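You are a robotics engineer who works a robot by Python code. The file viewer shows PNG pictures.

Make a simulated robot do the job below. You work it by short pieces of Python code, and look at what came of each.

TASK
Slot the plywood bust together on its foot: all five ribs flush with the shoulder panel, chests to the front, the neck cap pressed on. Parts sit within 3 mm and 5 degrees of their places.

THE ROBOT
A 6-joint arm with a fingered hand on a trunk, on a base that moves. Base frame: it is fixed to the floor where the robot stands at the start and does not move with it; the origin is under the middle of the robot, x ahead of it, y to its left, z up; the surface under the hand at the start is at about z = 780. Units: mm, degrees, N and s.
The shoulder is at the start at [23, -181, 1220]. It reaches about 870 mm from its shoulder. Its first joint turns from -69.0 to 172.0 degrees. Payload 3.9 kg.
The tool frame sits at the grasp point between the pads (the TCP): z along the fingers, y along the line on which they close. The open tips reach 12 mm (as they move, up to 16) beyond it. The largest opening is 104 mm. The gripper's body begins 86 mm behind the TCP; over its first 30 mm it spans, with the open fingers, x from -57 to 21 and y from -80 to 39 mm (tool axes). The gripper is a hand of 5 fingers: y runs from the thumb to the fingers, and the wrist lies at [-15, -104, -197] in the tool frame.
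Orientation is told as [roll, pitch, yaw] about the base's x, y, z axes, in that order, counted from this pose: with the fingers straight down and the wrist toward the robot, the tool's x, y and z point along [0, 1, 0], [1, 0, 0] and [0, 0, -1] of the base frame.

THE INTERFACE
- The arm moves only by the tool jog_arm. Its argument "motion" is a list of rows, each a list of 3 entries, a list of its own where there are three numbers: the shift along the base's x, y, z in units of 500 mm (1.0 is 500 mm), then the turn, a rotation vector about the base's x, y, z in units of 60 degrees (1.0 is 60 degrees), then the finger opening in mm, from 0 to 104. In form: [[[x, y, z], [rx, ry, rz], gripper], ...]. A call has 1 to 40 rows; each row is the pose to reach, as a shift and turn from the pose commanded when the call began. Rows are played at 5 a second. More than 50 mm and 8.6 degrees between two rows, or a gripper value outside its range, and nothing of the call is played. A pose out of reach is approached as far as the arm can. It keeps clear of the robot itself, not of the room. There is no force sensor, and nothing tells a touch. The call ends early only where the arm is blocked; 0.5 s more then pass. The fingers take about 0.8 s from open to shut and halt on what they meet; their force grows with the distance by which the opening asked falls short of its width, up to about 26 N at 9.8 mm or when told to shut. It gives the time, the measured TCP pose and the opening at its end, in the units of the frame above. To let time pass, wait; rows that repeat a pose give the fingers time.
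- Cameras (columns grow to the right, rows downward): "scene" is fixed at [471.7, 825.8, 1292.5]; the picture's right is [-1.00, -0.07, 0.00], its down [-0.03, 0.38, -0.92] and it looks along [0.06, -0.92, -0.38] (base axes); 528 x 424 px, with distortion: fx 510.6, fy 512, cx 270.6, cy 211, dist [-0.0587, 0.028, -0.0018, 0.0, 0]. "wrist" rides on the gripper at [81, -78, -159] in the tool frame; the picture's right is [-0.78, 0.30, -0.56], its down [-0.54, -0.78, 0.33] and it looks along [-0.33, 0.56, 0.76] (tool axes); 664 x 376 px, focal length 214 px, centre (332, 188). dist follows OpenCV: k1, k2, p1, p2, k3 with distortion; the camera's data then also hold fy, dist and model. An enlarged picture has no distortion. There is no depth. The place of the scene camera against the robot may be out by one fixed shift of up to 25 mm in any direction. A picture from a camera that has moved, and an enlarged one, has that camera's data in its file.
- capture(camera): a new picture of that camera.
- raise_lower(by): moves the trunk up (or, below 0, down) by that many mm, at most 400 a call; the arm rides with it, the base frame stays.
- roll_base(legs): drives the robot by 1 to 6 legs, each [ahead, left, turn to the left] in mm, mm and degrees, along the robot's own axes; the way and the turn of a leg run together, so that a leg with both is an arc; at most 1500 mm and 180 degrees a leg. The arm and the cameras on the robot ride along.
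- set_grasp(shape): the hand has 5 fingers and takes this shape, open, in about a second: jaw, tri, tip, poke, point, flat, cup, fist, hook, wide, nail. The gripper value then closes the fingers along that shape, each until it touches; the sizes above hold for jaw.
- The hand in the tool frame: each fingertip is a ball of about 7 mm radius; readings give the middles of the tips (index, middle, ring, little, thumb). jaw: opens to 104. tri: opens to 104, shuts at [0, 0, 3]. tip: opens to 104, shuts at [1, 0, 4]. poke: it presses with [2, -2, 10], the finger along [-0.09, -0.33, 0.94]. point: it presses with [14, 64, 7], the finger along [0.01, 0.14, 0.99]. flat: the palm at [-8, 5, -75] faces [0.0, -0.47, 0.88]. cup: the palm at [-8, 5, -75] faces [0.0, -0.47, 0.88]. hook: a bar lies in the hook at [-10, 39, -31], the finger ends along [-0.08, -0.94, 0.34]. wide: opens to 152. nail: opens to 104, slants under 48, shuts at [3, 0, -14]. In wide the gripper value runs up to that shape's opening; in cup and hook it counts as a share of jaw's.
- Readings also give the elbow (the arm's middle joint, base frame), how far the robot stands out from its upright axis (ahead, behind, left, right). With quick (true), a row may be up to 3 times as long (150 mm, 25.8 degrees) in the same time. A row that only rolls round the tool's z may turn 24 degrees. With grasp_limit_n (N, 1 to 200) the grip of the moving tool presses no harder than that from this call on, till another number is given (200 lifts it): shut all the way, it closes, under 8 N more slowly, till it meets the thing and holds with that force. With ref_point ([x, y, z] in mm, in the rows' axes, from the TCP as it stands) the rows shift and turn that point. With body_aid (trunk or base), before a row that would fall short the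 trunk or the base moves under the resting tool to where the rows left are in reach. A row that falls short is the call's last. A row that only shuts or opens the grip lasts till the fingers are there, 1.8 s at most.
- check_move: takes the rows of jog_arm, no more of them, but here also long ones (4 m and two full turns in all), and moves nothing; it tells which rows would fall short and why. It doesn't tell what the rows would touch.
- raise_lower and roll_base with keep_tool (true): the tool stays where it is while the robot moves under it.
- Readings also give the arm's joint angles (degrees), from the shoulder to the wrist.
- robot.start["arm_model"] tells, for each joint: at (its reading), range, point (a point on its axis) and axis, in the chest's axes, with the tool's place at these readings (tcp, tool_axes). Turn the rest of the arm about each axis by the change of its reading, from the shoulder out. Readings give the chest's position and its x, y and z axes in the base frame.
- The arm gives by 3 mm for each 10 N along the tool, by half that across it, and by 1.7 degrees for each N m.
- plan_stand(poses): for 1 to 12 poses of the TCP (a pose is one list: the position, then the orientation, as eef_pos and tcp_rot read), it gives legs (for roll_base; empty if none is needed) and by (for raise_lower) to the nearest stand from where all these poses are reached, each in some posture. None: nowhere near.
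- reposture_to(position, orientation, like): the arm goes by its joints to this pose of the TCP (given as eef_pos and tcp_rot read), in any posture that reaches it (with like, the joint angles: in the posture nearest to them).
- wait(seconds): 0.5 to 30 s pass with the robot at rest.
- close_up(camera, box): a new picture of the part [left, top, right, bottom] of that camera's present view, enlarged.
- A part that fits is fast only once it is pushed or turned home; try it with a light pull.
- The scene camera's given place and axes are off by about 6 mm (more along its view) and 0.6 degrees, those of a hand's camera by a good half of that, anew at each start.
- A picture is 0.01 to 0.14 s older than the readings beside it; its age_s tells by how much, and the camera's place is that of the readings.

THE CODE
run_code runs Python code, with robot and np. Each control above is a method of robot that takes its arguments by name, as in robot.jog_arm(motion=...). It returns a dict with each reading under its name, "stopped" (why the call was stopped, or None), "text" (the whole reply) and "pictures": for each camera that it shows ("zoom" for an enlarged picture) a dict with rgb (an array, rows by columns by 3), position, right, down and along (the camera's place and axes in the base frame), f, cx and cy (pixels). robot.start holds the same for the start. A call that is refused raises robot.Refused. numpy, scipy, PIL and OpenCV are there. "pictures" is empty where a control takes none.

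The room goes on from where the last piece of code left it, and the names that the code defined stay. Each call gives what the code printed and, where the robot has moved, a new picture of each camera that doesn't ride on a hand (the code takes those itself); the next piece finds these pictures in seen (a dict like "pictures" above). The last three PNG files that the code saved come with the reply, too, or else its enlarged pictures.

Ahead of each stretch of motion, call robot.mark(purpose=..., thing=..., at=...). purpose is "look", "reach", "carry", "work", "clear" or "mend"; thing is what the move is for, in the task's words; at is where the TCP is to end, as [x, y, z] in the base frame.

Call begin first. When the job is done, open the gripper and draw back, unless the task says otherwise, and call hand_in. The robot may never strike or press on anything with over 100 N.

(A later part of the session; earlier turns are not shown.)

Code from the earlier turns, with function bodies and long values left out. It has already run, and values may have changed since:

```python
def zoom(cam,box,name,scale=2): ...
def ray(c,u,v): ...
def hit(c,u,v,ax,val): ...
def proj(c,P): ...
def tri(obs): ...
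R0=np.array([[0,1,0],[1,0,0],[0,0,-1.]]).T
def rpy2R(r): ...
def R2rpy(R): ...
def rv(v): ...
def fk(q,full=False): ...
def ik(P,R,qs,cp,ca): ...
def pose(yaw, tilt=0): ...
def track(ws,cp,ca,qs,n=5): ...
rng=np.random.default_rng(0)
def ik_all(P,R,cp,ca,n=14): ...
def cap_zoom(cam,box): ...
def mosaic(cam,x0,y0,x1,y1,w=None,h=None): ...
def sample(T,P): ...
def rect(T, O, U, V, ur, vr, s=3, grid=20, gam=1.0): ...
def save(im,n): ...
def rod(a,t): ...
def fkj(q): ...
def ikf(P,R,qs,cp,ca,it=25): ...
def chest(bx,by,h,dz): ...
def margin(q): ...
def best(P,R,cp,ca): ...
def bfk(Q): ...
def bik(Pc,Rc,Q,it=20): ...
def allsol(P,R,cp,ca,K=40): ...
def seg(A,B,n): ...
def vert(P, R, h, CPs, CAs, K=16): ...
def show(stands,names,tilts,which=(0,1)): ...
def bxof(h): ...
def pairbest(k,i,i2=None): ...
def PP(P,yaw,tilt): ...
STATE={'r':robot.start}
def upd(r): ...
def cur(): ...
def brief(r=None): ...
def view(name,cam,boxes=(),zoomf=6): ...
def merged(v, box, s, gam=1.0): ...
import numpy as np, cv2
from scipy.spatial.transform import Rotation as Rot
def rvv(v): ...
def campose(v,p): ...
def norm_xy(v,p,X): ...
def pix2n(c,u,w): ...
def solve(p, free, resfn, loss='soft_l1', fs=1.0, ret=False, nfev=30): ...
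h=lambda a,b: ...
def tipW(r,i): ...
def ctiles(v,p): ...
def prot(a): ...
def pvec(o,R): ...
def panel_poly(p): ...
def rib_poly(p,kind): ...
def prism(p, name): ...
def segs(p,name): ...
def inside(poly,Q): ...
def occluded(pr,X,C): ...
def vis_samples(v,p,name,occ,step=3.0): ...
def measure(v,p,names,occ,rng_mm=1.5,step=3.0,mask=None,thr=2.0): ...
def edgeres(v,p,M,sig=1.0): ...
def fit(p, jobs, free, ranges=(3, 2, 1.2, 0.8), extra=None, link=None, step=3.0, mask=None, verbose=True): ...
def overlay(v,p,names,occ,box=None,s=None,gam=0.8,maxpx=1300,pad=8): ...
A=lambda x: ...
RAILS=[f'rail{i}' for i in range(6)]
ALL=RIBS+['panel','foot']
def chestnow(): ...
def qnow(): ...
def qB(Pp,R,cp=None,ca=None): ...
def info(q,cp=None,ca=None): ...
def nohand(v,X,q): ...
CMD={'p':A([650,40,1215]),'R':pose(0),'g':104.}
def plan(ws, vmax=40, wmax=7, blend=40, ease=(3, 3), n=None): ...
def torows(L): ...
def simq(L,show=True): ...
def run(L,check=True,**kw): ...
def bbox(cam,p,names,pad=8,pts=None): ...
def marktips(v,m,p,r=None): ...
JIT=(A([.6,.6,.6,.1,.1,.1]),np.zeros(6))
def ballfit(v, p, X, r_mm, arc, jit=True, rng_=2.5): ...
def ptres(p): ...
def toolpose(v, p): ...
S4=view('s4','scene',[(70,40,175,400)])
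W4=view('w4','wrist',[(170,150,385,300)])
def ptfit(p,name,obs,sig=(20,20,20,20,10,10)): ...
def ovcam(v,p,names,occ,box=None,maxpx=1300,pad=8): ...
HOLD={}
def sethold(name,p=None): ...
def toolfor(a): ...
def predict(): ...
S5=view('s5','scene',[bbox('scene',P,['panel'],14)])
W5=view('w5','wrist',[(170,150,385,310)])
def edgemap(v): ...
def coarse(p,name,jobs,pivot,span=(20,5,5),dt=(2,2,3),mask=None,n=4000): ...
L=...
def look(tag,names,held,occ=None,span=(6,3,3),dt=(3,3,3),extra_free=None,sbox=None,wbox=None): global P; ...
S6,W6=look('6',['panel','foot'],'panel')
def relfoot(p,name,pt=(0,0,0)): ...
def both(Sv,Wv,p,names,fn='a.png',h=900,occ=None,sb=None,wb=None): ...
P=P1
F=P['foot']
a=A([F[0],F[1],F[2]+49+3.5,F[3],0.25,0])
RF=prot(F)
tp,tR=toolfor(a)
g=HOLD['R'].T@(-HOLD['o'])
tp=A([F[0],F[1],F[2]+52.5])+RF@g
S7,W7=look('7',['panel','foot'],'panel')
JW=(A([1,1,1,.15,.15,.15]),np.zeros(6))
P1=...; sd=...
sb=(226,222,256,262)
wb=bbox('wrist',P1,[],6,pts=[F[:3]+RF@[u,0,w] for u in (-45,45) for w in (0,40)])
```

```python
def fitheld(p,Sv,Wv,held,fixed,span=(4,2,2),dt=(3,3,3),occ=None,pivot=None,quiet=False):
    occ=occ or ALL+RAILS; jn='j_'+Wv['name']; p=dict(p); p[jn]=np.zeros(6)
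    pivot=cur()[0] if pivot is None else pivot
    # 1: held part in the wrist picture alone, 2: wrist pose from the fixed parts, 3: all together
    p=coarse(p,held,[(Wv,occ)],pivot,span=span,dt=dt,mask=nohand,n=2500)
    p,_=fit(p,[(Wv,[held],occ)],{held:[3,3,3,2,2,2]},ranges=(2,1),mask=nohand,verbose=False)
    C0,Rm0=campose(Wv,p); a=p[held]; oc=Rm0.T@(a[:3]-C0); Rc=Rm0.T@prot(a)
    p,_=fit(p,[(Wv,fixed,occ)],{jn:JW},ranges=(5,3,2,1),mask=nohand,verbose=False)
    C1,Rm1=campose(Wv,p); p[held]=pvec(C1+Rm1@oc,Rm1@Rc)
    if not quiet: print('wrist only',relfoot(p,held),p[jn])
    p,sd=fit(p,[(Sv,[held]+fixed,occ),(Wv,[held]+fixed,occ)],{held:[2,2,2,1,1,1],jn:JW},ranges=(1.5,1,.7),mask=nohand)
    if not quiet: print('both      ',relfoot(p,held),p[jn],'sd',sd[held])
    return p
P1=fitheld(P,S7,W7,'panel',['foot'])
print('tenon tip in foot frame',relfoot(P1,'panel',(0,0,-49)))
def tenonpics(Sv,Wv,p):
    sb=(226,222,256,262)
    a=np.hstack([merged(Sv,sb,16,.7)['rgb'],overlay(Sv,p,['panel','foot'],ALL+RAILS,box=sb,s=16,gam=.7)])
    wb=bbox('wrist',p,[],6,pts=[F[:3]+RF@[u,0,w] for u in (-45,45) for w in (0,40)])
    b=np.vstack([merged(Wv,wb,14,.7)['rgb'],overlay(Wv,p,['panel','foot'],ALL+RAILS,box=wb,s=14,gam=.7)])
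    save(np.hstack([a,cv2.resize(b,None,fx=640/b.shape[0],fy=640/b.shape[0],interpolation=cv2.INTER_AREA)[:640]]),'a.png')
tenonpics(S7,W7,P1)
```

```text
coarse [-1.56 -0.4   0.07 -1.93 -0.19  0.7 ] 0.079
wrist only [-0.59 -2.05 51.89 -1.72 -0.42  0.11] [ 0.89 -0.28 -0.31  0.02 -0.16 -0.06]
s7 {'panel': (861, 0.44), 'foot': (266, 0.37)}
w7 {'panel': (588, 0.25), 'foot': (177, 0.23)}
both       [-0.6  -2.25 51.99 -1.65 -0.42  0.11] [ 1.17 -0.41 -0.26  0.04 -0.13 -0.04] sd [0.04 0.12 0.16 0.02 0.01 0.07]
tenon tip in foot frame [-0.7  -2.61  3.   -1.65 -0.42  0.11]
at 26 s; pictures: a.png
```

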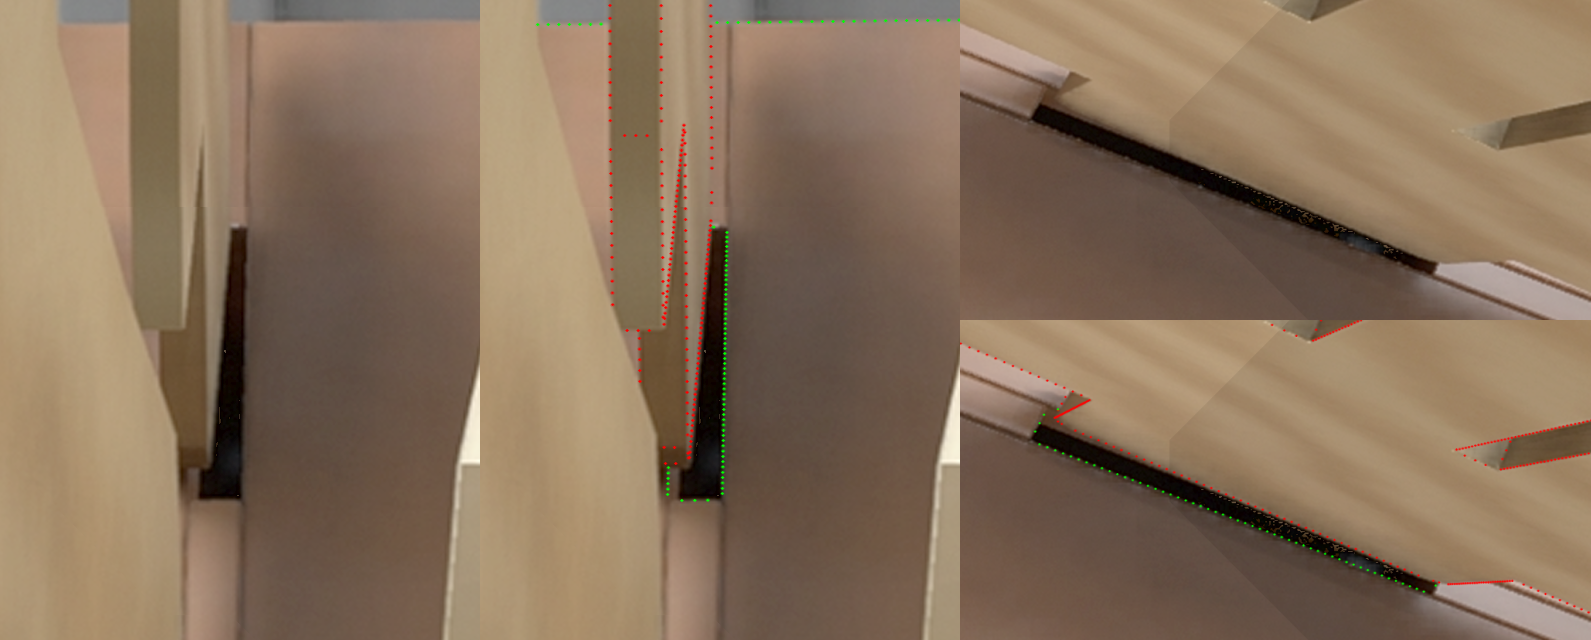

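```python
def inhand(Wv,p,name):
    tp,tR=toolpose(Wv,p); a=p[name]; Rr=R0@tR.T
    return pvec(Rr@(a[:3]+prot(a)@[0,0,265]-tp),Rr@prot(a))
P7=P1
for Wv,a in ((W4,[684.74,271.17,898.62,75.72,2.74,1.5]),(W5,[720.83,68.49,903.94,96.03,-3.16,0.51]),(W6,[624.64,-124.9,877.58,95.49,-0.91,-0.23]),(W7,P7['panel'])):
    q=dict(P7,panel=A(a)); print(Wv['name'],inhand(Wv,q,'panel'),'true tool',toolpose(Wv,q)[0],R2rpy(toolpose(Wv,q)[1]))
print('cmd',CMD['p'],R2rpy(CMD['R']))
for dyaw in (0,1.7,3,5):
    for dz in (0,-45):
        Rn=rv([0,0,dyaw])@CMD['R']; q,e=ikf(CMD['p']+[-1,0,dz],Rn,qnow(),*chestnow()); print(dyaw,dz,round(e,2),info(q))
```

```text
w4 [-1.31  0.38 -2.94 75.54  2.59  1.51] true tool [ 700.04  274.39 1166.16] [0.04 0.14 0.18]
w5 [-2.57 -0.92 -5.96 95.71 -3.1   0.54] true tool [ 708.62   70.23 1174.49] [ 0.03 -0.06  0.32]
w6 [-2.43  3.15 -5.93 94.26 -3.97  0.24] true tool [ 623.37 -129.48 1148.33] [0.25 3.09 1.26]
w7 [-2.42  2.62 -4.45 92.52 -4.96  0.12] true tool [ 621.4  -130.95 1142.75] [-0.07  4.47  2.86]
cmd [ 619.68 -129.9  1143.26] [-0.11  4.34  3.04]
0 0 0.01 [ 79.  35.  25.  23. -77. -29.] m23 sv12 elb[ 286.   43. 1312.]
0 -45 0.04 [ 74.  35.  25.  25. -72. -30.] m23 sv12 elb[ 283.   43. 1290.]
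1.7 0 0.04 [ 83.  35.  18.  22. -74. -33.] m16 sv3 elb[ 288.   44. 1331.]
1.7 -45 0.17 [ 79.  35.  16.  24. -69. -34.] m14 sv0 elb[ 287.   45. 1314.]
3 0 0.94 [ 84.  35.  17.  22. -74. -35.] m15 sv1 elb[ 288.   44. 1335.]
3 -45 1.5 [ 78.  35.  19.  25. -71. -35.] m17 sv3 elb[ 286.   43. 1306.]
5 0 4.79 [ 89.  35.   8.  20. -71. -39.] m6 sv10 elb[ 287.   45. 1361.]
5 -45 6.05 [ 77.  35.  20.  26. -72. -37.] m18 sv4 elb[ 285.   43. 1305.]
at 26 s; pictures: none, as the robot has not moved
```

```python
P=P7; sethold('panel')
def infoot(u,n,z,yaw,lean,tilt,pt):
    # pose of a part whose point pt stands at (u,n,z) in the foot's frame
    R=RF@prot([0,0,0,yaw,lean,tilt]); return pvec(F[:3]+RF@[u,n,z]-R@A(pt),R)
F=P['foot'];RF=prot(F)
CORN=(37,0,-49)
print('now',relfoot(P,'panel',CORN))
a=infoot(36.5,0,2.2,-1.2,-0.42,4,CORN); tp,tR=toolfor(a)
print(tp-CMD['p'],np.degrees(Rot.from_matrix(tR@CMD['R'].T).as_rotvec()))
run(plan([(tp,tR,0)],n=5,ease=(2,2)))
P['panel']=predict()
S8,W8=look('8',['panel','foot'],'panel')
P1=fitheld(P,S8,W8,'panel',['foot'])
print('corner',relfoot(P1,'panel',CORN),'inhand',inhand(W8,P1,'panel'))
tenonpics(S8,W8,P1)
```

```text
now [36.29 -3.68  2.93 -1.65 -0.42  0.11]
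[-5.58 21.4   1.15] [-3.88 -0.38  0.42]
rows 5 err 0.0 margin 26 sv 17 dq 7 end [ 65.  35.  48.  24. -85. -22.]
t 27.5 stopped None pos [613.9, -108.9, 1144.3] rot [-3.8, 4.4, 2.8] gap 2.0 q [65.3, 34.4, 0.0, 49.1, 23.9, -85.5, -21.2] base [-34.3, 383.9, 6.2] chest [-61.7, 375.3, 1335.2]
meas-cmd [-0.2  -0.4  -0.11] [ 0.19  0.24 -0.39] tips [[8.3, 6.2, 3.5], [-9.6, 5.8, 3.0], [1.3, -4.8, 1.2]]
coarse [-1.53 -0.57 -1.09 -2.56 -0.09  0.79] 0.065
wrist only [ 7.57 -0.11 52.52 -2.84 -1.14  2.87] [ 0.55 -0.7  -1.96  0.04 -0.08 -0.11]
s8 {'panel': (864, 0.37), 'foot': (263, 0.4)}
w8 {'panel': (590, 0.22), 'foot': (218, 0.53)}
both       [ 7.58 -0.21 53.13 -2.8  -1.16  2.84] [ 0.67 -0.96 -1.45  0.07 -0.07 -0.09] sd [0.04 0.12 0.17 0.02 0.01 0.07]
corner [42.01 -2.92  2.36 -2.8  -1.16  2.84] inhand [-3.09  1.99 -3.66 91.16 -5.64 -0.91]
at 28 s; pictures: scene, a.png
```

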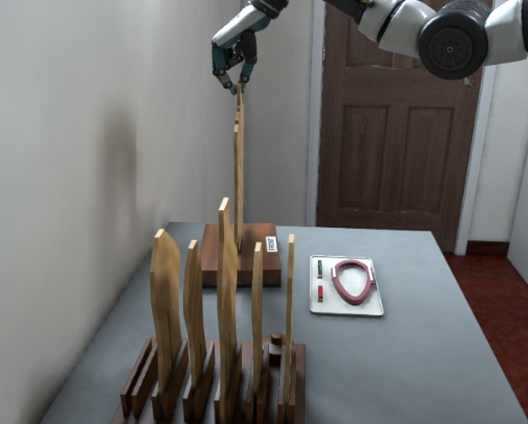

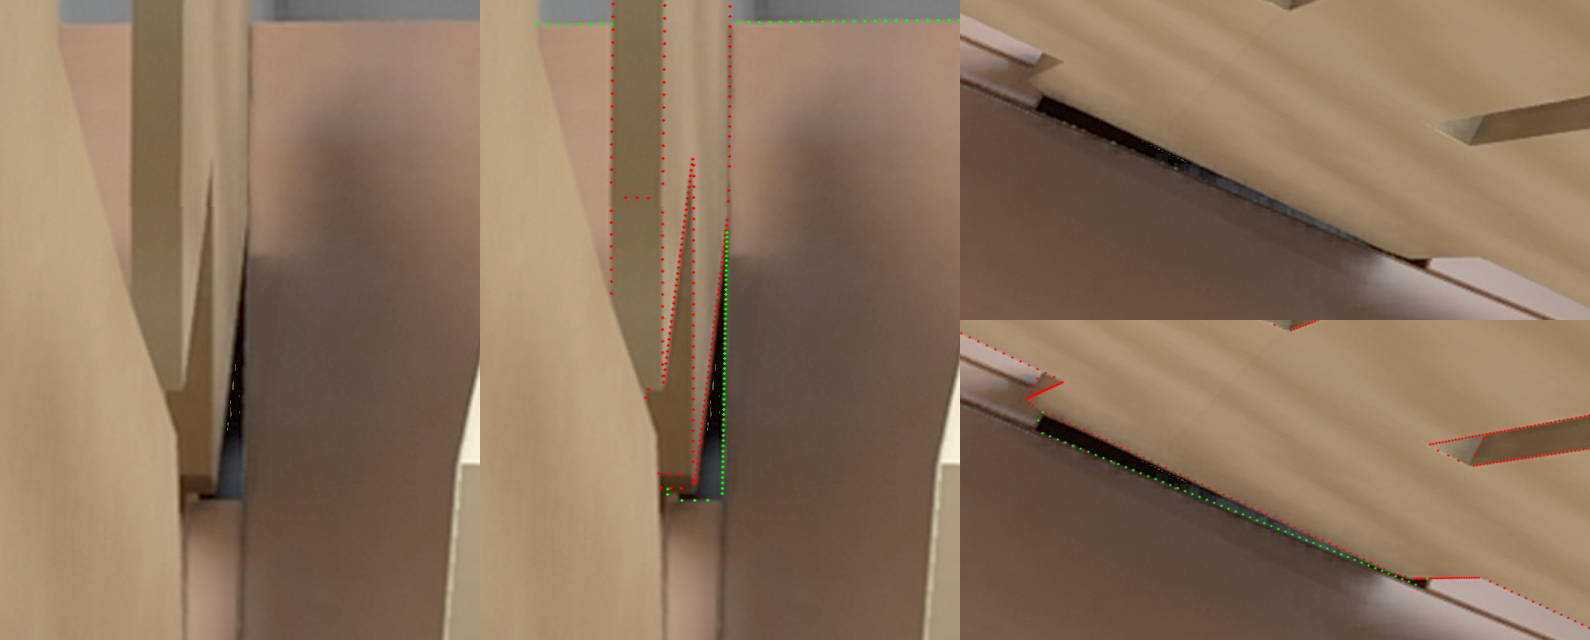

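```python
P=P1; sethold('panel')
c=relfoot(P,'panel',CORN); d=RF@[36-c[0],0-c[1],-0.3]
run(plan([(CMD['p']+d,CMD['R'],0)],n=3,ease=(1,1)))
P['panel']=predict()
S9,W9=look('9',['panel','foot'],'panel')
P1=fitheld(P,S9,W9,'panel',['foot'])
print('corner',relfoot(P1,'panel',CORN),'inhand',inhand(W9,P1,'panel'))
tenonpics(S9,W9,P1)
S9b=view('s9b','scene',[(205,45,265,105)]); save(marktips(S9b,merged(S9b,(205,45,265,105),12,.7),P),'b.png')
```

```text
rows 3 err 0.0 margin 31 sv 43 dq 1 end [ 66.  35.  47.  25. -84. -23.]
t 28.6 stopped None pos [611.1, -115.3, 1144.6] rot [-3.9, 4.3, 2.9] gap 1.1 q [65.2, 35.1, 0.0, 49.0, 24.5, -85.4, -21.7] base [-34.3, 383.9, 6.2] chest [-61.7, 375.2, 1335.2]
meas-cmd [-0.84 -0.48  0.51] [ 0.1   0.14 -0.28] tips [[8.3, 6.2, 3.5], [-8.1, 6.4, 2.5], [1.3, -4.8, 1.2]]
coarse [ 1.29  0.08 -0.21 -1.02  2.1   0.92] 0.057
wrist only [ 3.39  2.7  52.93 -1.52 -1.1   2.71] [ 0.69 -0.74 -1.22 -0.07 -0.09 -0.02]
s9 {'panel': (857, 0.41), 'foot': (252, 0.43)}
w9 {'panel': (588, 0.3), 'foot': (166, 0.17)}
both       [ 3.42  2.91 53.12 -1.5  -1.05  2.65] [ 0.79 -1.17 -1.03 -0.02 -0.06  0.01] sd [0.04 0.11 0.17 0.02 0.01 0.07]
corner [38.08  1.08  2.46 -1.5  -1.05  2.65] inhand [-2.71  3.28 -4.35 92.25 -5.53 -1.2 ]
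at 29 s; pictures: scene, a.png, b.png
```

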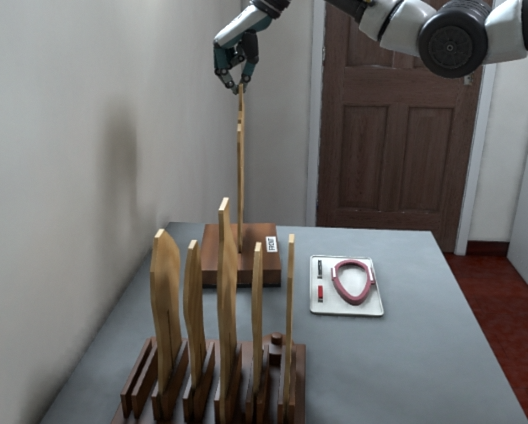

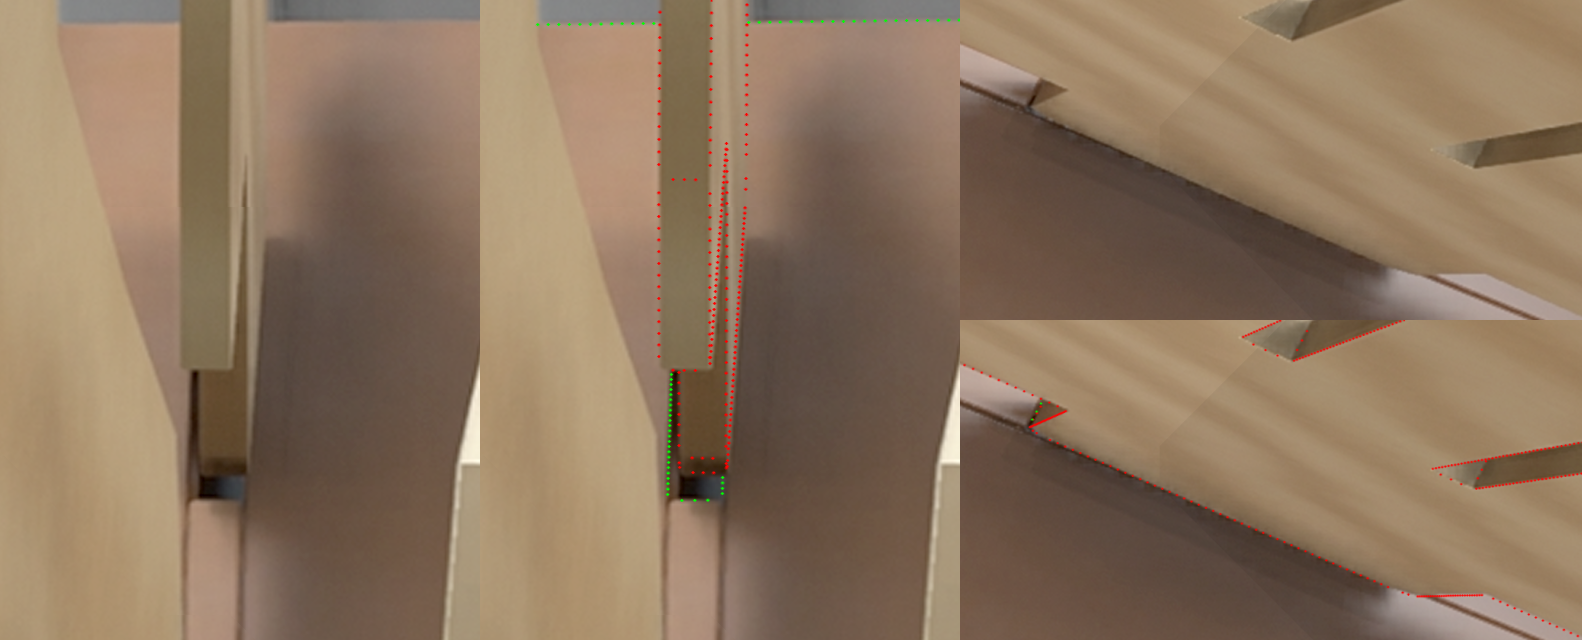

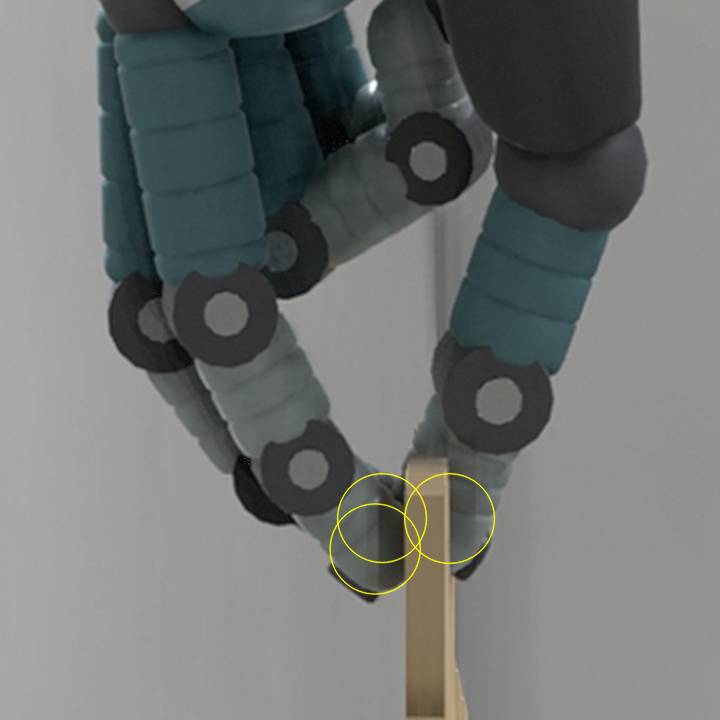

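```python
P=P1; sethold('panel')
c=relfoot(P,'panel',CORN); d=RF@[36-c[0],(0-c[1])*0.9,-1.4]
run(plan([(CMD['p']+d,CMD['R'],0)],n=2,ease=(0,1)))
P['panel']=predict()
S10,W10=look('10',['panel','foot'],'panel')
P1=fitheld(P,S10,W10,'panel',['foot'])
print('corner',relfoot(P1,'panel',CORN),'inhand',inhand(W10,P1,'panel'))
tenonpics(S10,W10,P1)
```

```text
rows 2 err 0.0 margin 31 sv 41 dq 3 end [ 66.  35.  46.  24. -83. -23.]
t 29.2 stopped None pos [613.0, -116.5, 1143.2] rot [-3.9, 4.3, 2.9] gap 1.1 q [65.9, 35.0, 0.0, 47.7, 24.2, -84.8, -22.3] base [-34.3, 383.9, 6.2] chest [-61.6, 375.2, 1335.2]
meas-cmd [-0.16  0.27  0.51] [ 0.1   0.14 -0.28] tips [[8.3, 6.2, 3.5], [-7.6, 4.5, 3.3], [1.3, -4.8, 1.2]]
coarse [-0.02  0.07  0.1   0.06  0.06  0.23] 0.058
wrist only [ 0.97  2.86 52.63 -1.58 -0.96  2.69] [-0.35 -0.47  0.4   0.07  0.   -0.08]
s10 {'panel': (864, 0.39), 'foot': (252, 0.43)}
w10 {'panel': (590, 0.28), 'foot': (168, 0.32)}
both       [ 0.96  2.71 52.33 -1.53 -0.95  2.71] [-0.21 -0.28  0.15  0.04  0.02 -0.05] sd [0.04 0.11 0.17 0.02 0.01 0.07]
corner [35.57  0.95  1.65 -1.53 -0.95  2.71] inhand [-2.42  1.39 -4.85 92.28 -5.5  -1.08]
at 29 s; pictures: scene, a.png
```

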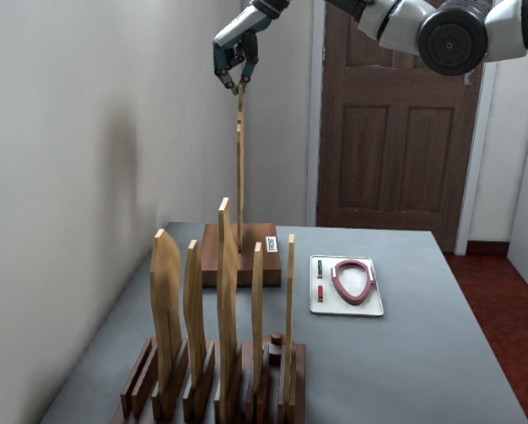

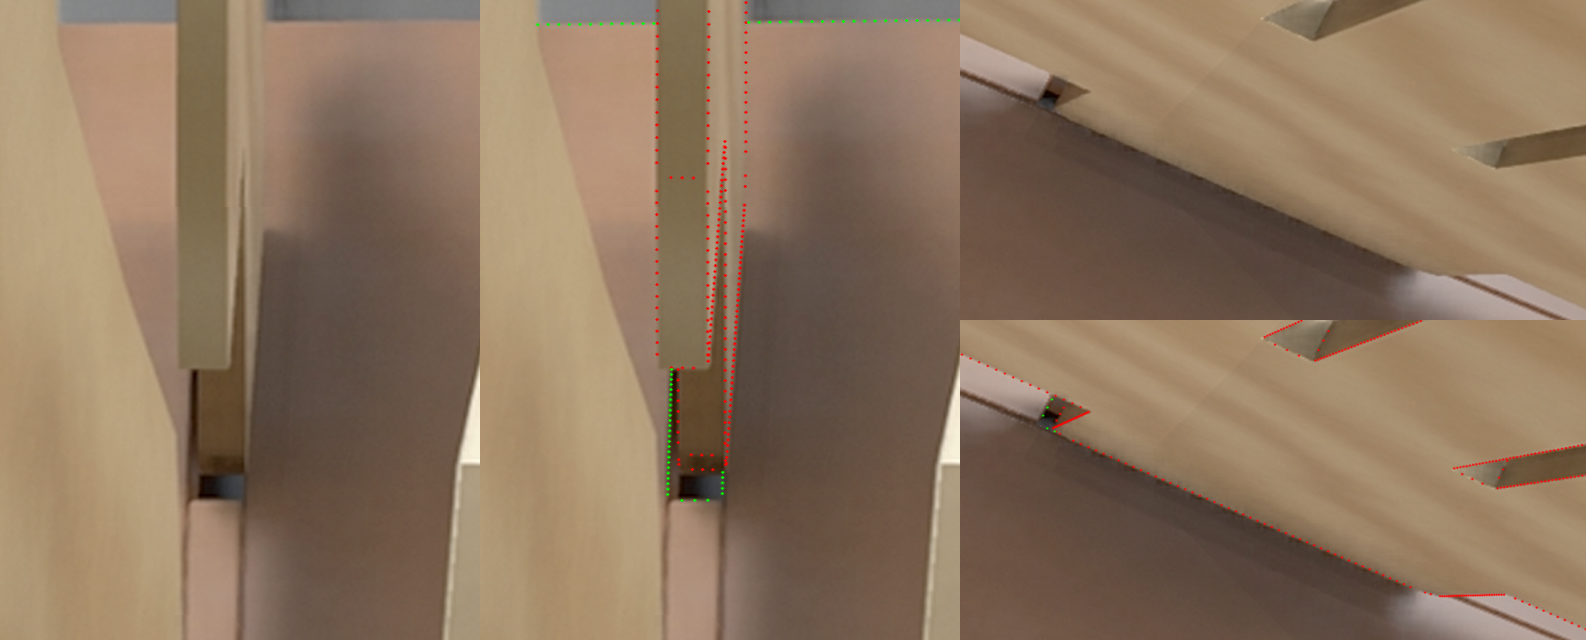

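```python
P=P1; sethold('panel')
d=RF@[0.2,-0.85,-0.2]
run(plan([(CMD['p']+d,CMD['R'],0)],n=2,ease=(0,1)))
P['panel']=predict()
S11,W11=look('11',['panel','foot'],'panel')
P1=fitheld(P,S11,W11,'panel',['foot'],span=(2,1,1),dt=(2,2,2))
print('corner',relfoot(P1,'panel',CORN),'inhand',inhand(W11,P1,'panel'))
tenonpics(S11,W11,P1)
```

```text
rows 2 err 0.0 margin 32 sv 41 dq 2 end [ 67.  35.  46.  24. -83. -23.]
t 30.0 stopped None pos [613.1, -116.2, 1143.2] rot [-3.9, 4.3, 2.9] gap 0.0 q [65.8, 35.0, 0.0, 47.7, 24.2, -84.8, -22.2] base [-34.3, 383.9, 6.2] chest [-61.7, 375.3, 1335.2]
meas-cmd [-0.88  0.26  0.71] [ 0.1   0.14 -0.28] tips [[7.7, 5.8, 4.0], [-8.3, 6.5, 1.7], [1.3, -4.8, 1.2]]
coarse [-0.3  -0.05 -0.22 -0.31 -0.05 -0.11] 0.056
wrist only [ 2.06  2.37 52.17 -1.86 -0.99  2.48] [-0.17 -0.41  0.06  0.05  0.01 -0.05]
s11 {'panel': (857, 0.4), 'foot': (256, 0.45)}
w11 {'panel': (592, 0.26), 'foot': (165, 0.26)}
both       [ 2.06  2.22 52.02 -1.85 -0.99  2.5 ] [-0.06 -0.26 -0.1   0.03  0.02 -0.04] sd [0.04 0.11 0.17 0.02 0.01 0.07]
corner [36.84  0.22  1.46 -1.85 -0.99  2.5 ] inhand [-2.38  1.28 -4.9  91.96 -5.52 -1.32]
at 30 s; pictures: scene, a.png
```

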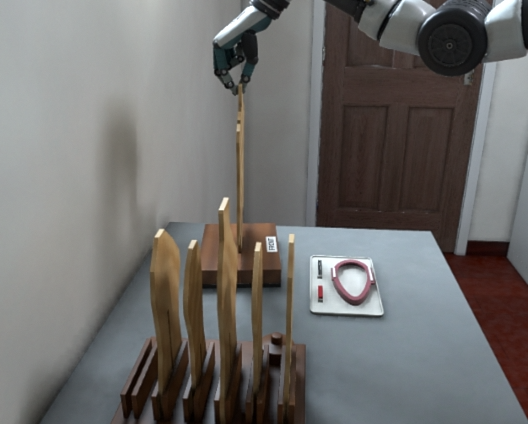

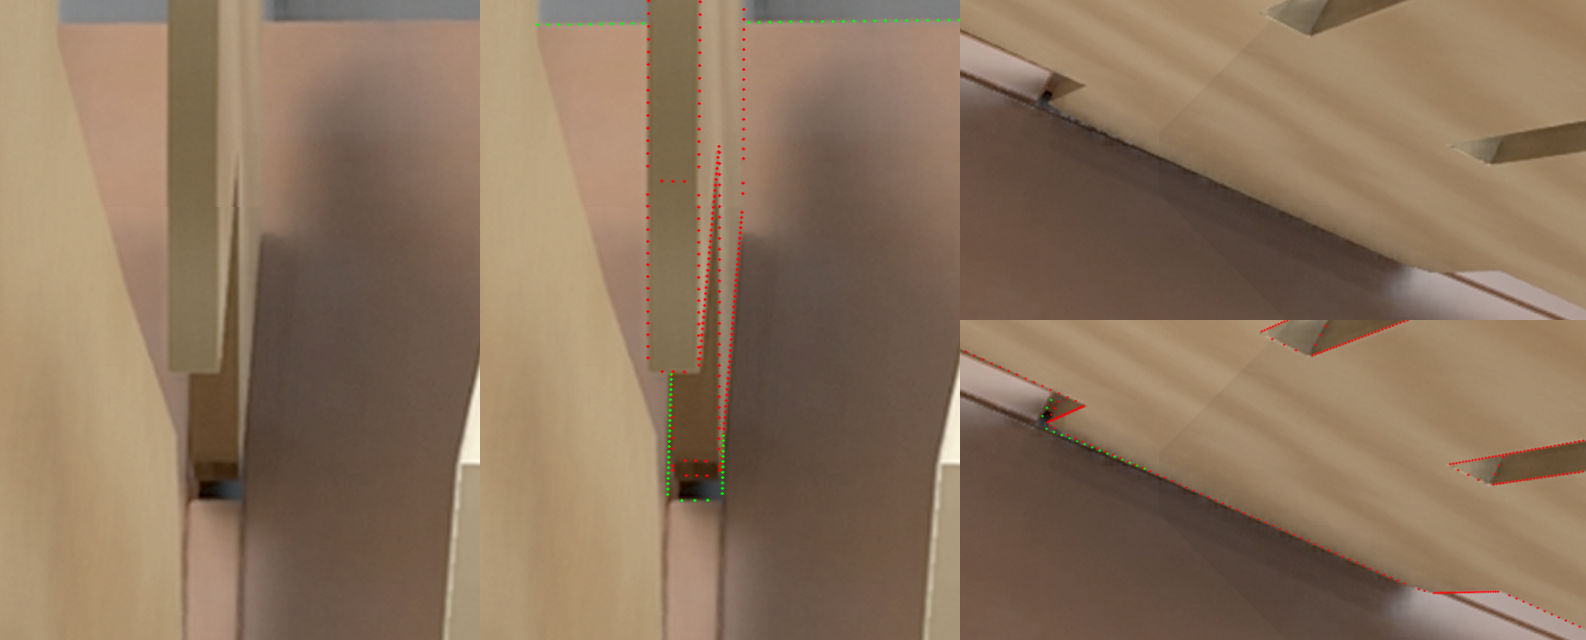

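```python
P=P1; sethold('panel')
robot.mark(purpose='work',thing='shoulder panel into the foot',at=[620,-128,1100])
run(plan([(CMD['p']+RF@[-0.7,-0.25,-10],CMD['R'],0)],n=5,ease=(2,0)))
P['panel']=predict()
S12,W12=look('12',['panel','foot'],'panel')
P1=fitheld(P,S12,W12,'panel',['foot'],span=(4,2,3),dt=(3,3,8))
print('corner',relfoot(P1,'panel',CORN),'inhand',inhand(W12,P1,'panel'))
tenonpics(S12,W12,P1)
```

```text
rows 5 err 0.0 margin 32 sv 40 dq 2 end [ 66.  35.  45.  25. -82. -23.]
t 31.4 stopped None pos [614.5, -118.2, 1130.6] rot [-3.9, 4.3, 2.9] gap 0.0 q [65.3, 34.9, 0.0, 46.5, 24.4, -83.2, -22.6] base [-34.3, 383.9, 6.2] chest [-61.7, 375.3, 1335.2]
meas-cmd [ 0.18 -1.09 -1.89] [ 0.1   0.14 -0.28] tips [[7.7, 5.8, 4.0], [-8.3, 6.5, 1.7], [1.3, -4.8, 1.2]]
coarse [ 1.25  0.14 -0.07  0.56  0.96 -0.81] 0.06
wrist only [ 1.59  0.9  42.11 -0.66 -0.93  2.48] [ 0.29 -0.66  0.99  0.02 -0.13 -0.07]
s12 {'panel': (817, 0.51), 'foot': (264, 0.42)}
w12 {'panel': (561, 0.25), 'foot': (195, 0.34)}
both       [ 1.6   0.84 41.99 -0.69 -0.91  2.49] [ 0.53 -0.5   0.95  0.   -0.11 -0.09] sd [0.04 0.11 0.18 0.02 0.01 0.07]
corner [36.43 -0.38 -8.57 -0.69 -0.91  2.49] inhand [-3.06  3.23 -3.47 93.19 -5.4  -1.28]
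at 31 s; pictures: scene, a.png
```

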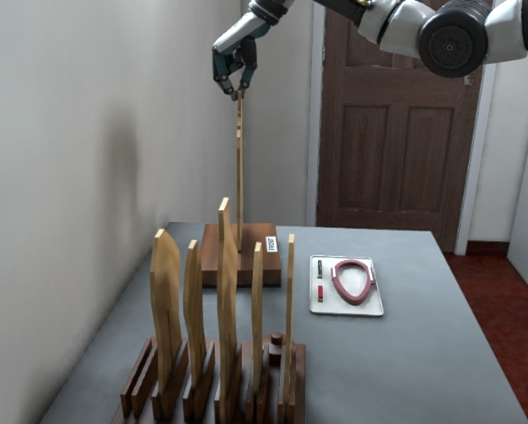

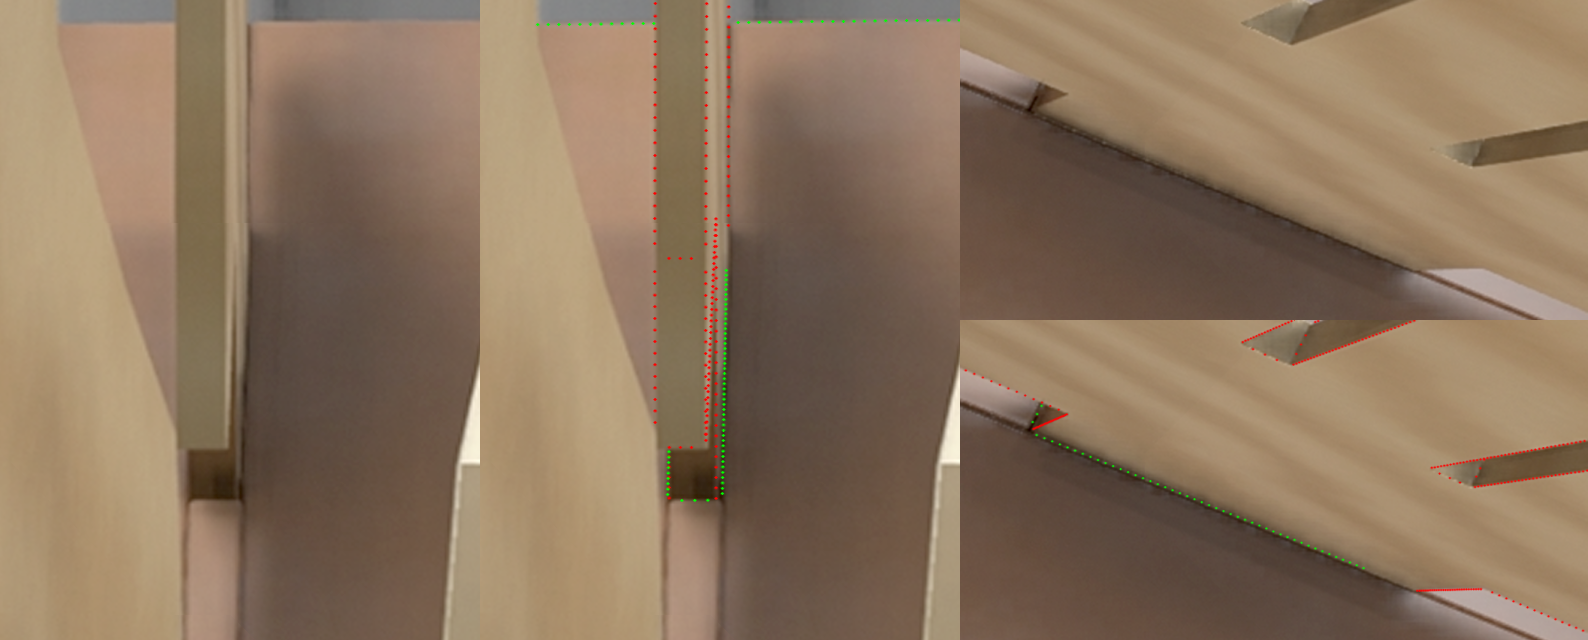

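```python
P=P1; sethold('panel')
TIP=(0,0,-49.5)
w1=toolfor(infoot(0,0,-11,-0.7,-0.4,0.6,TIP)); w2=toolfor(infoot(0,0,-16,-0.7,-0.1,0,TIP)); w3=toolfor(infoot(0,0,-31,-0.7,-0.1,0,TIP))
L=plan([(*w1,0)],n=3,ease=(1,0))+[(*w2,0),((w2[0]+w3[0])/2,w3[1],0),(w2[0]*0.15+w3[0]*0.85,w3[1],0),(*w3,0)]
run(L)
P['panel']=predict()
S13,W13=look('13',['panel','foot'],'panel')
P1=fitheld(P,S13,W13,'panel',['foot'],span=(3,2,3),dt=(3,3,8))
print('tip',relfoot(P1,'panel',TIP),'inhand',inhand(W13,P1,'panel'))
tenonpics(S13,W13,P1)
```

```text
rows 7 err 0.0 margin 19 sv 7 dq 11 end [ 78.  34.  21.  22. -72. -31.]
t 33.3 stopped None pos [622.7, -131.7, 1111.2] rot [-1.7, 5.0, 3.2] gap 0.8 q [78.6, 33.9, 0.0, 21.1, 20.9, -72.6, -30.7] base [-34.2, 383.9, 6.2] chest [-62.6, 376.2, 1330.2]
meas-cmd [ 2.34 -1.95  2.03] [-0.13 -0.12 -0.17] tips [[9.3, 5.5, 2.4], [-7.6, 5.4, 3.2], [1.3, -4.8, 1.2]]
coarse [ 0.19  0.39 -0.22  1.67 -0.86  2.84] 0.075
wrist only [-0.43  0.08 21.26 -0.65  0.13 -0.32] [-0.4  -0.96  0.07  0.08 -0.09 -0.06]
s13 {'panel': (809, 0.4), 'foot': (263, 0.39)}
w13 {'panel': (549, 0.28), 'foot': (212, 0.45)}
both       [-0.4  -0.06 20.8  -0.64  0.21 -0.29] [ 0.31 -0.56 -0.06  0.03 -0.01 -0.05] sd [0.04 0.1  0.18 0.02 0.01 0.08]
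tip [ -0.15   0.12 -28.7   -0.64   0.21  -0.29] inhand [-3.03  2.54 -4.01 93.11 -4.93 -1.79]
at 33 s; pictures: scene, a.png
```

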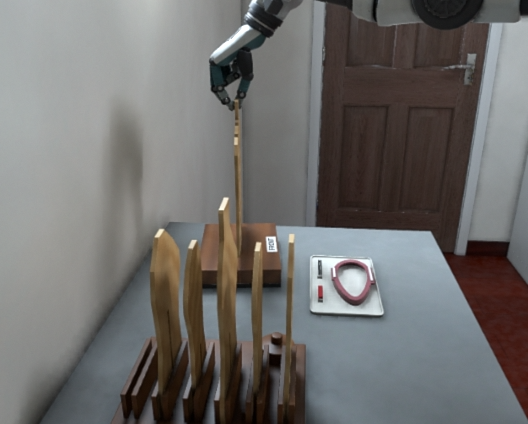

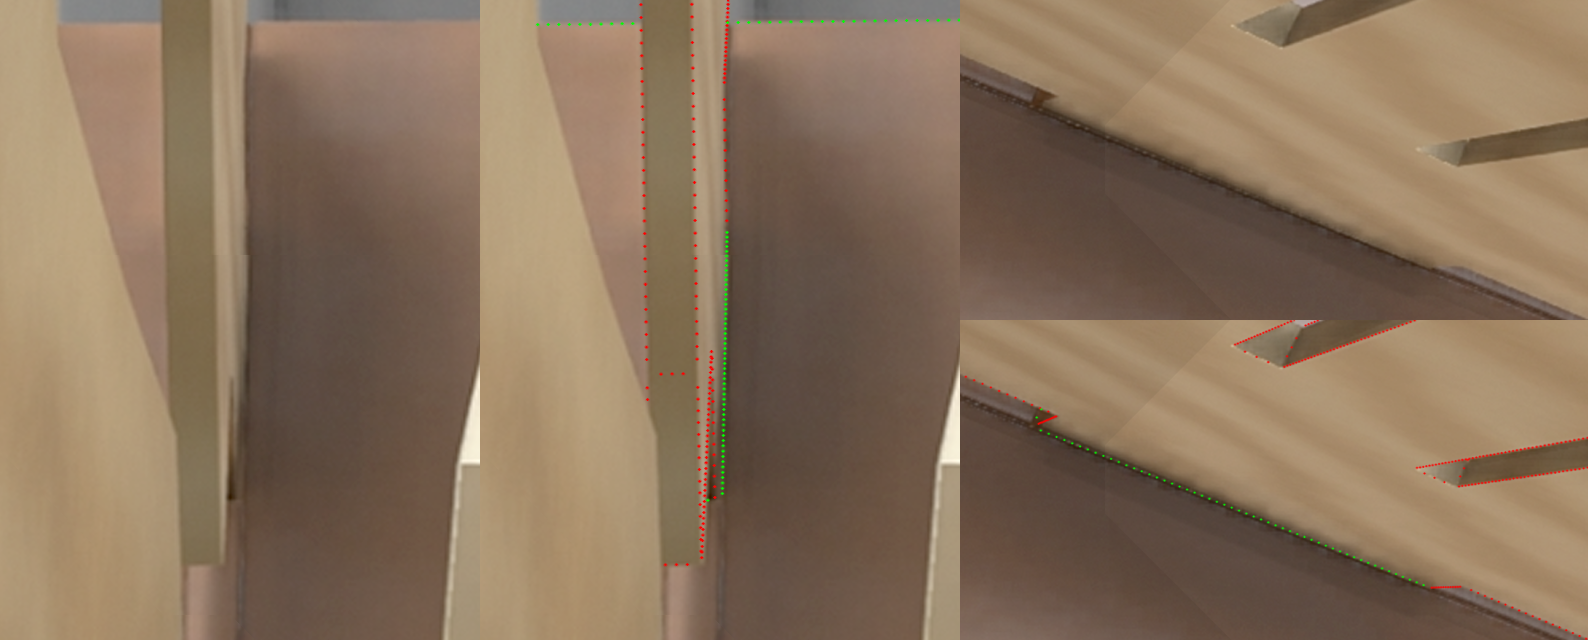

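```python
P=P1; sethold('panel')
run(plan([(CMD['p']+[-1,1,-5],CMD['R'],0)],n=3,ease=(1,1)))
S14,W14=look('14',['panel','foot'],'panel')
P1=fitheld(P,S14,W14,'panel',['foot'],span=(3,2,3),dt=(3,3,6))
print('tip',relfoot(P1,'panel',TIP),'inhand',inhand(W14,P1,'panel'))
tenonpics(S14,W14,P1)
```

```text
rows 3 err 0.2 margin 8 sv 0 dq 6 end [ 84.  34.  10.  19. -67. -34.]
t 34.2 stopped None pos [619.6, -128.6, 1111.6] rot [-1.8, 4.9, 3.1] gap 0.8 q [75.9, 34.1, 0.0, 25.4, 21.9, -74.3, -29.5] base [-34.3, 383.9, 6.2] chest [-64.9, 376.4, 1330.5]
meas-cmd [0.24 0.15 7.43] [-0.23 -0.22 -0.26] tips [[7.9, 4.9, 3.3], [-7.6, 5.4, 3.2], [1.3, -4.8, 1.2]]
coarse [ 0.26 -0.16  0.15 -1.32  2.3  -0.35] 0.047
wrist only [-0.23  0.15 21.02 -0.57 -0.04 -0.08] [-0.23 -1.13 -0.01 -0.   -0.1  -0.21]
s14 {'panel': (809, 0.37), 'foot': (262, 0.38)}
w14 {'panel': (547, 0.28), 'foot': (212, 0.44)}
both       [-0.14  0.08 20.61 -0.55  0.01 -0.06] [ 0.13 -0.75 -0.25 -0.05 -0.06 -0.2 ] sd [0.05 0.1  0.19 0.02 0.01 0.08]
tip [ -0.09   0.09 -28.89  -0.55   0.01  -0.06] inhand [-0.96  1.14 -4.43 93.43 -5.01 -1.72]
at 34 s; pictures: scene, a.png
```

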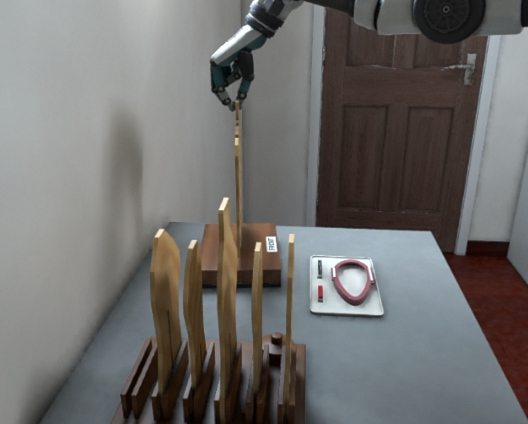

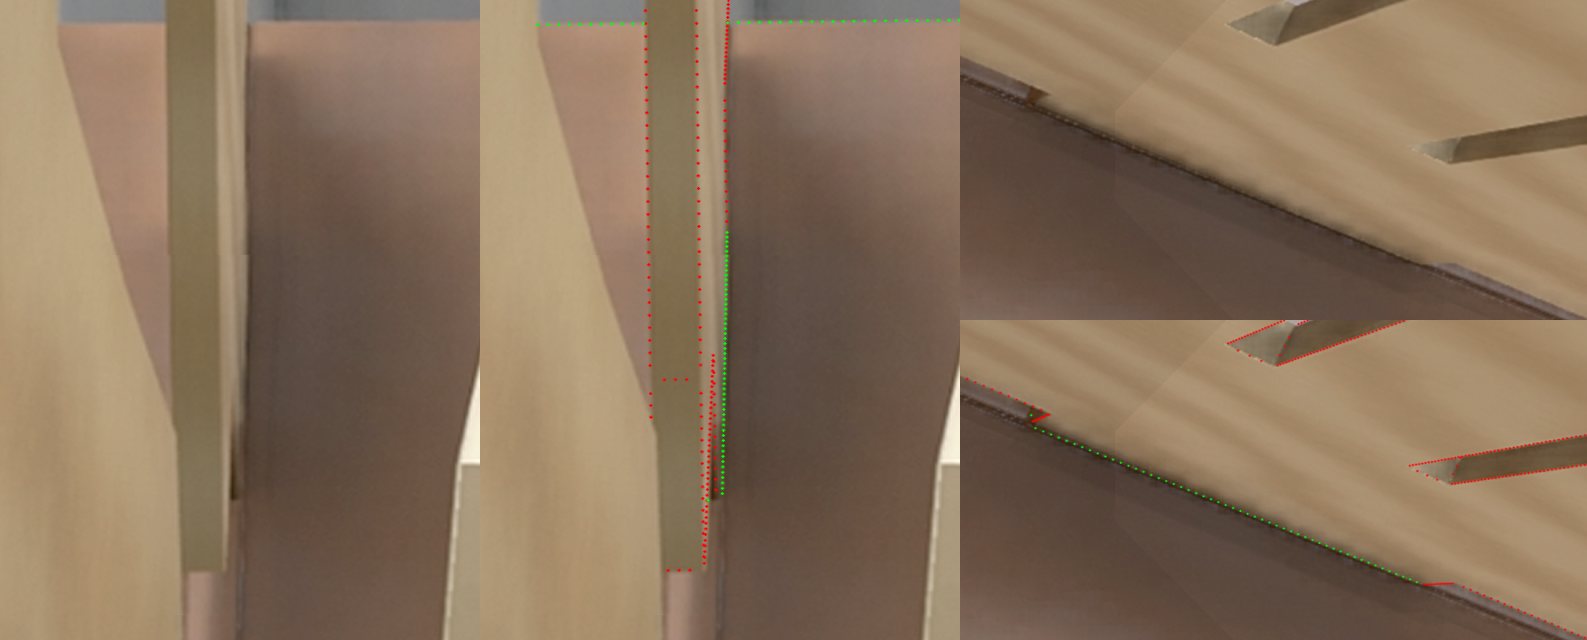

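```python
P=P1
robot.mark(purpose='clear',thing='shoulder panel',at=[619,-126,1150])
p0=CMD['p'].copy();Rg=CMD['R'].copy()
run([(p0+[0,0,5],Rg,8),(p0+[0,0,7.5],Rg,24),(p0+[0,0,8],Rg,38),(p0+[0,0,9],Rg,38)],check=False)
S15=view('s15','scene',[(205,55,265,130)]); save(marktips(S15,merged(S15,(205,55,265,130),9,.7),P),'b.png')
def gripat(name,u,w,tilt):
    a=P[name]; R=prot(a); pos=a[:3]+R@[u,0,w]
    yaw=(a[3]+180)%180-90
    return pos,pose(yaw,tilt)
g,Rg=gripat('r5',21,222,35); print(g,R2rpy(Rg))
L=plan([(CMD['p']+[0,4,42],CMD['R'],38),([640,40,1150],pose(1,16),34),(g-Rg[:,2]*60,Rg,30),(g,Rg,30)],vmax=42,blend=30)
simq(L); print(robot.check_move(motion=torows(L))['text'])
for l in L: print(l[0],R2rpy(l[1]))
```

```text
t 36.8 stopped None pos [621.8, -127.6, 1112.7] rot [-1.6, 5.3, 3.4] gap 37.9 q [75.0, 34.0, 0.0, 27.4, 22.1, -75.8, -28.7] base [-34.3, 383.9, 6.2] chest [-61.1, 376.1, 1329.5]
meas-cmd [ 2.44  1.15 -0.47] [-0.05  0.19  0.02] tips [[9.8, 24.9, 3.4], [-8.6, 25.5, 4.0], [-0.3, -27.3, 3.4]]
[ 659.24  253.92 1012.72] [35.    0.    0.45]
rows 15 err 0.0 margin 24 sv 15 dq 11 end [ 44.  10.  66.  35. -69.  13.]
every row is in reach
fingertips at the last pose, as now bent (base frame): [[684.0, 264.0, 1015.0], [685.0, 249.0, 1004.0], [653.0, 201.0, 1044.0], [651.0, 189.0, 1043.0], [632.0, 256.0, 1010.0]]
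[ 619.36 -127.84 1122.77] [-1.56  5.11  3.38]
[ 619.36 -125.95 1141.96] [-1.55  5.11  3.38]
[ 621.96 -104.   1154.52] [0.65 4.43 3.17]
[ 626.75  -65.74 1153.32] [4.72 3.2  2.71]
[ 631.54  -27.49 1152.12] [8.79 2.   2.16]
[ 636.34   10.77 1150.92] [12.87  0.85  1.54]
[ 640.91   48.44 1145.62] [16.89  0.01  0.98]
[ 644.67   82.99 1128.89] [20.55 -0.02  0.87]
[ 648.42  117.45 1111.97] [24.2  -0.02  0.76]
[ 652.16  151.91 1095.05] [27.85 -0.02  0.66]
[ 655.91  186.37 1078.13] [31.49 -0.01  0.55]
[ 659.21  219.66 1059.23] [34.73 -0.    0.46]
[ 659.37  237.32 1036.41] [35.    0.    0.45]
[ 659.28  248.39 1020.61] [35.    0.    0.45]
[ 659.24  253.92 1012.72] [35.    0.    0.45]
at 37 s; pictures: scene, b.png
```

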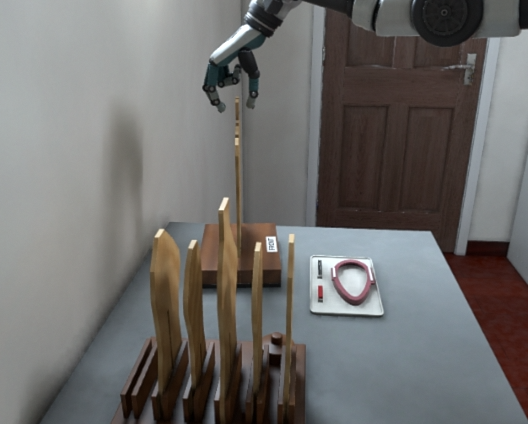

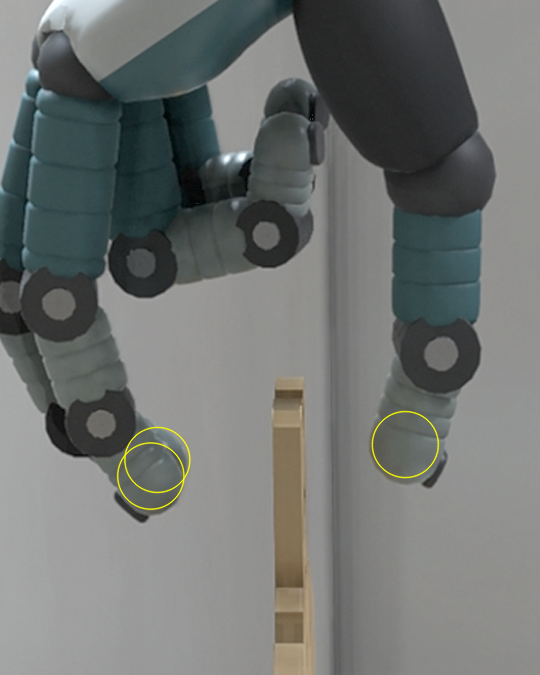

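```python
robot.mark(purpose='reach',thing='inner rib',at=[float(x) for x in g])
run(L)
S16=view('s16','scene',[(125,175,215,330),(222,92,255,290)])
W16=view('w16','wrist',[bbox('wrist',P,['r5','r4'],8),(300,170,370,240)]); W16['hp']='grip'
P1=dict(P,j_w16=np.zeros(6))
P1,sd=fit(P1,[(W16,['r5','r4'],ALL+RAILS)],{'j_w16':A([2,2,2,.2,.2,.2])},ranges=(4,3,2,1),mask=nohand); print(P1['j_w16'])
def inpart(p,name,X): a=p[name]; return prot(a).T@(A(X)-a[:3])
tp,tR=toolpose(W16,P1); print('tcp in rib',inpart(P1,'r5',tp),[inpart(P1,'r5',tp+tR@A(STATE['r']['fingertips'][i])) for i in (0,1,4)])
P1,sd=fit(P1,[(S16,['panel'],ALL+RAILS)],{'panel':[.3,.3,.5,.5,1,.5]},ranges=(3,2,1),mask=nohand); print('panel',relfoot(P1,'panel'))
a=marktips(S16,merged(S16,(115,170,215,300),7,.7),P); b=overlay(W16,P1,['r5','r4'],ALL+RAILS,pad=25,maxpx=1000)
save(np.hstack([a,cv2.resize(b,None,fx=910/b.shape[0],fy=910/b.shape[0])[:910]]),'a.png')
```

```text
rows 15 err 0.0 margin 24 sv 15 dq 11 end [ 44.  10.  66.  35. -69.  13.]
t 40.9 stopped None pos [659.8, 255.0, 1012.6] rot [35.2, 0.0, 0.6] gap 31.6 q [44.4, 9.3, 0.0, 65.7, 35.4, -69.5, 13.4] base [-34.3, 383.9, 6.2] chest [-61.5, 376.1, 1329.8]
meas-cmd [ 0.56  1.08 -0.12] [0.2  0.   0.15] tips [[9.3, 21.9, 4.6], [-8.6, 22.2, 3.9], [-0.1, -23.0, 3.4]]
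w16 {'r5': (90, 2.06), 'r4': (191, 0.36)}
[ 0.83  1.91  0.55 -0.17  0.04  0.35]
tcp in rib [ 18.05   1.11 222.28] [array([  7.59,  22.92, 223.75]), array([ 22.69,  23.33, 214.12]), array([ 16.39, -21.91, 219.48])]
s16 {'panel': (631, 0.72)}
panel [-0.14  0.04 20.62 -0.1   0.14  0.03]
at 41 s; pictures: scene, a.png
```

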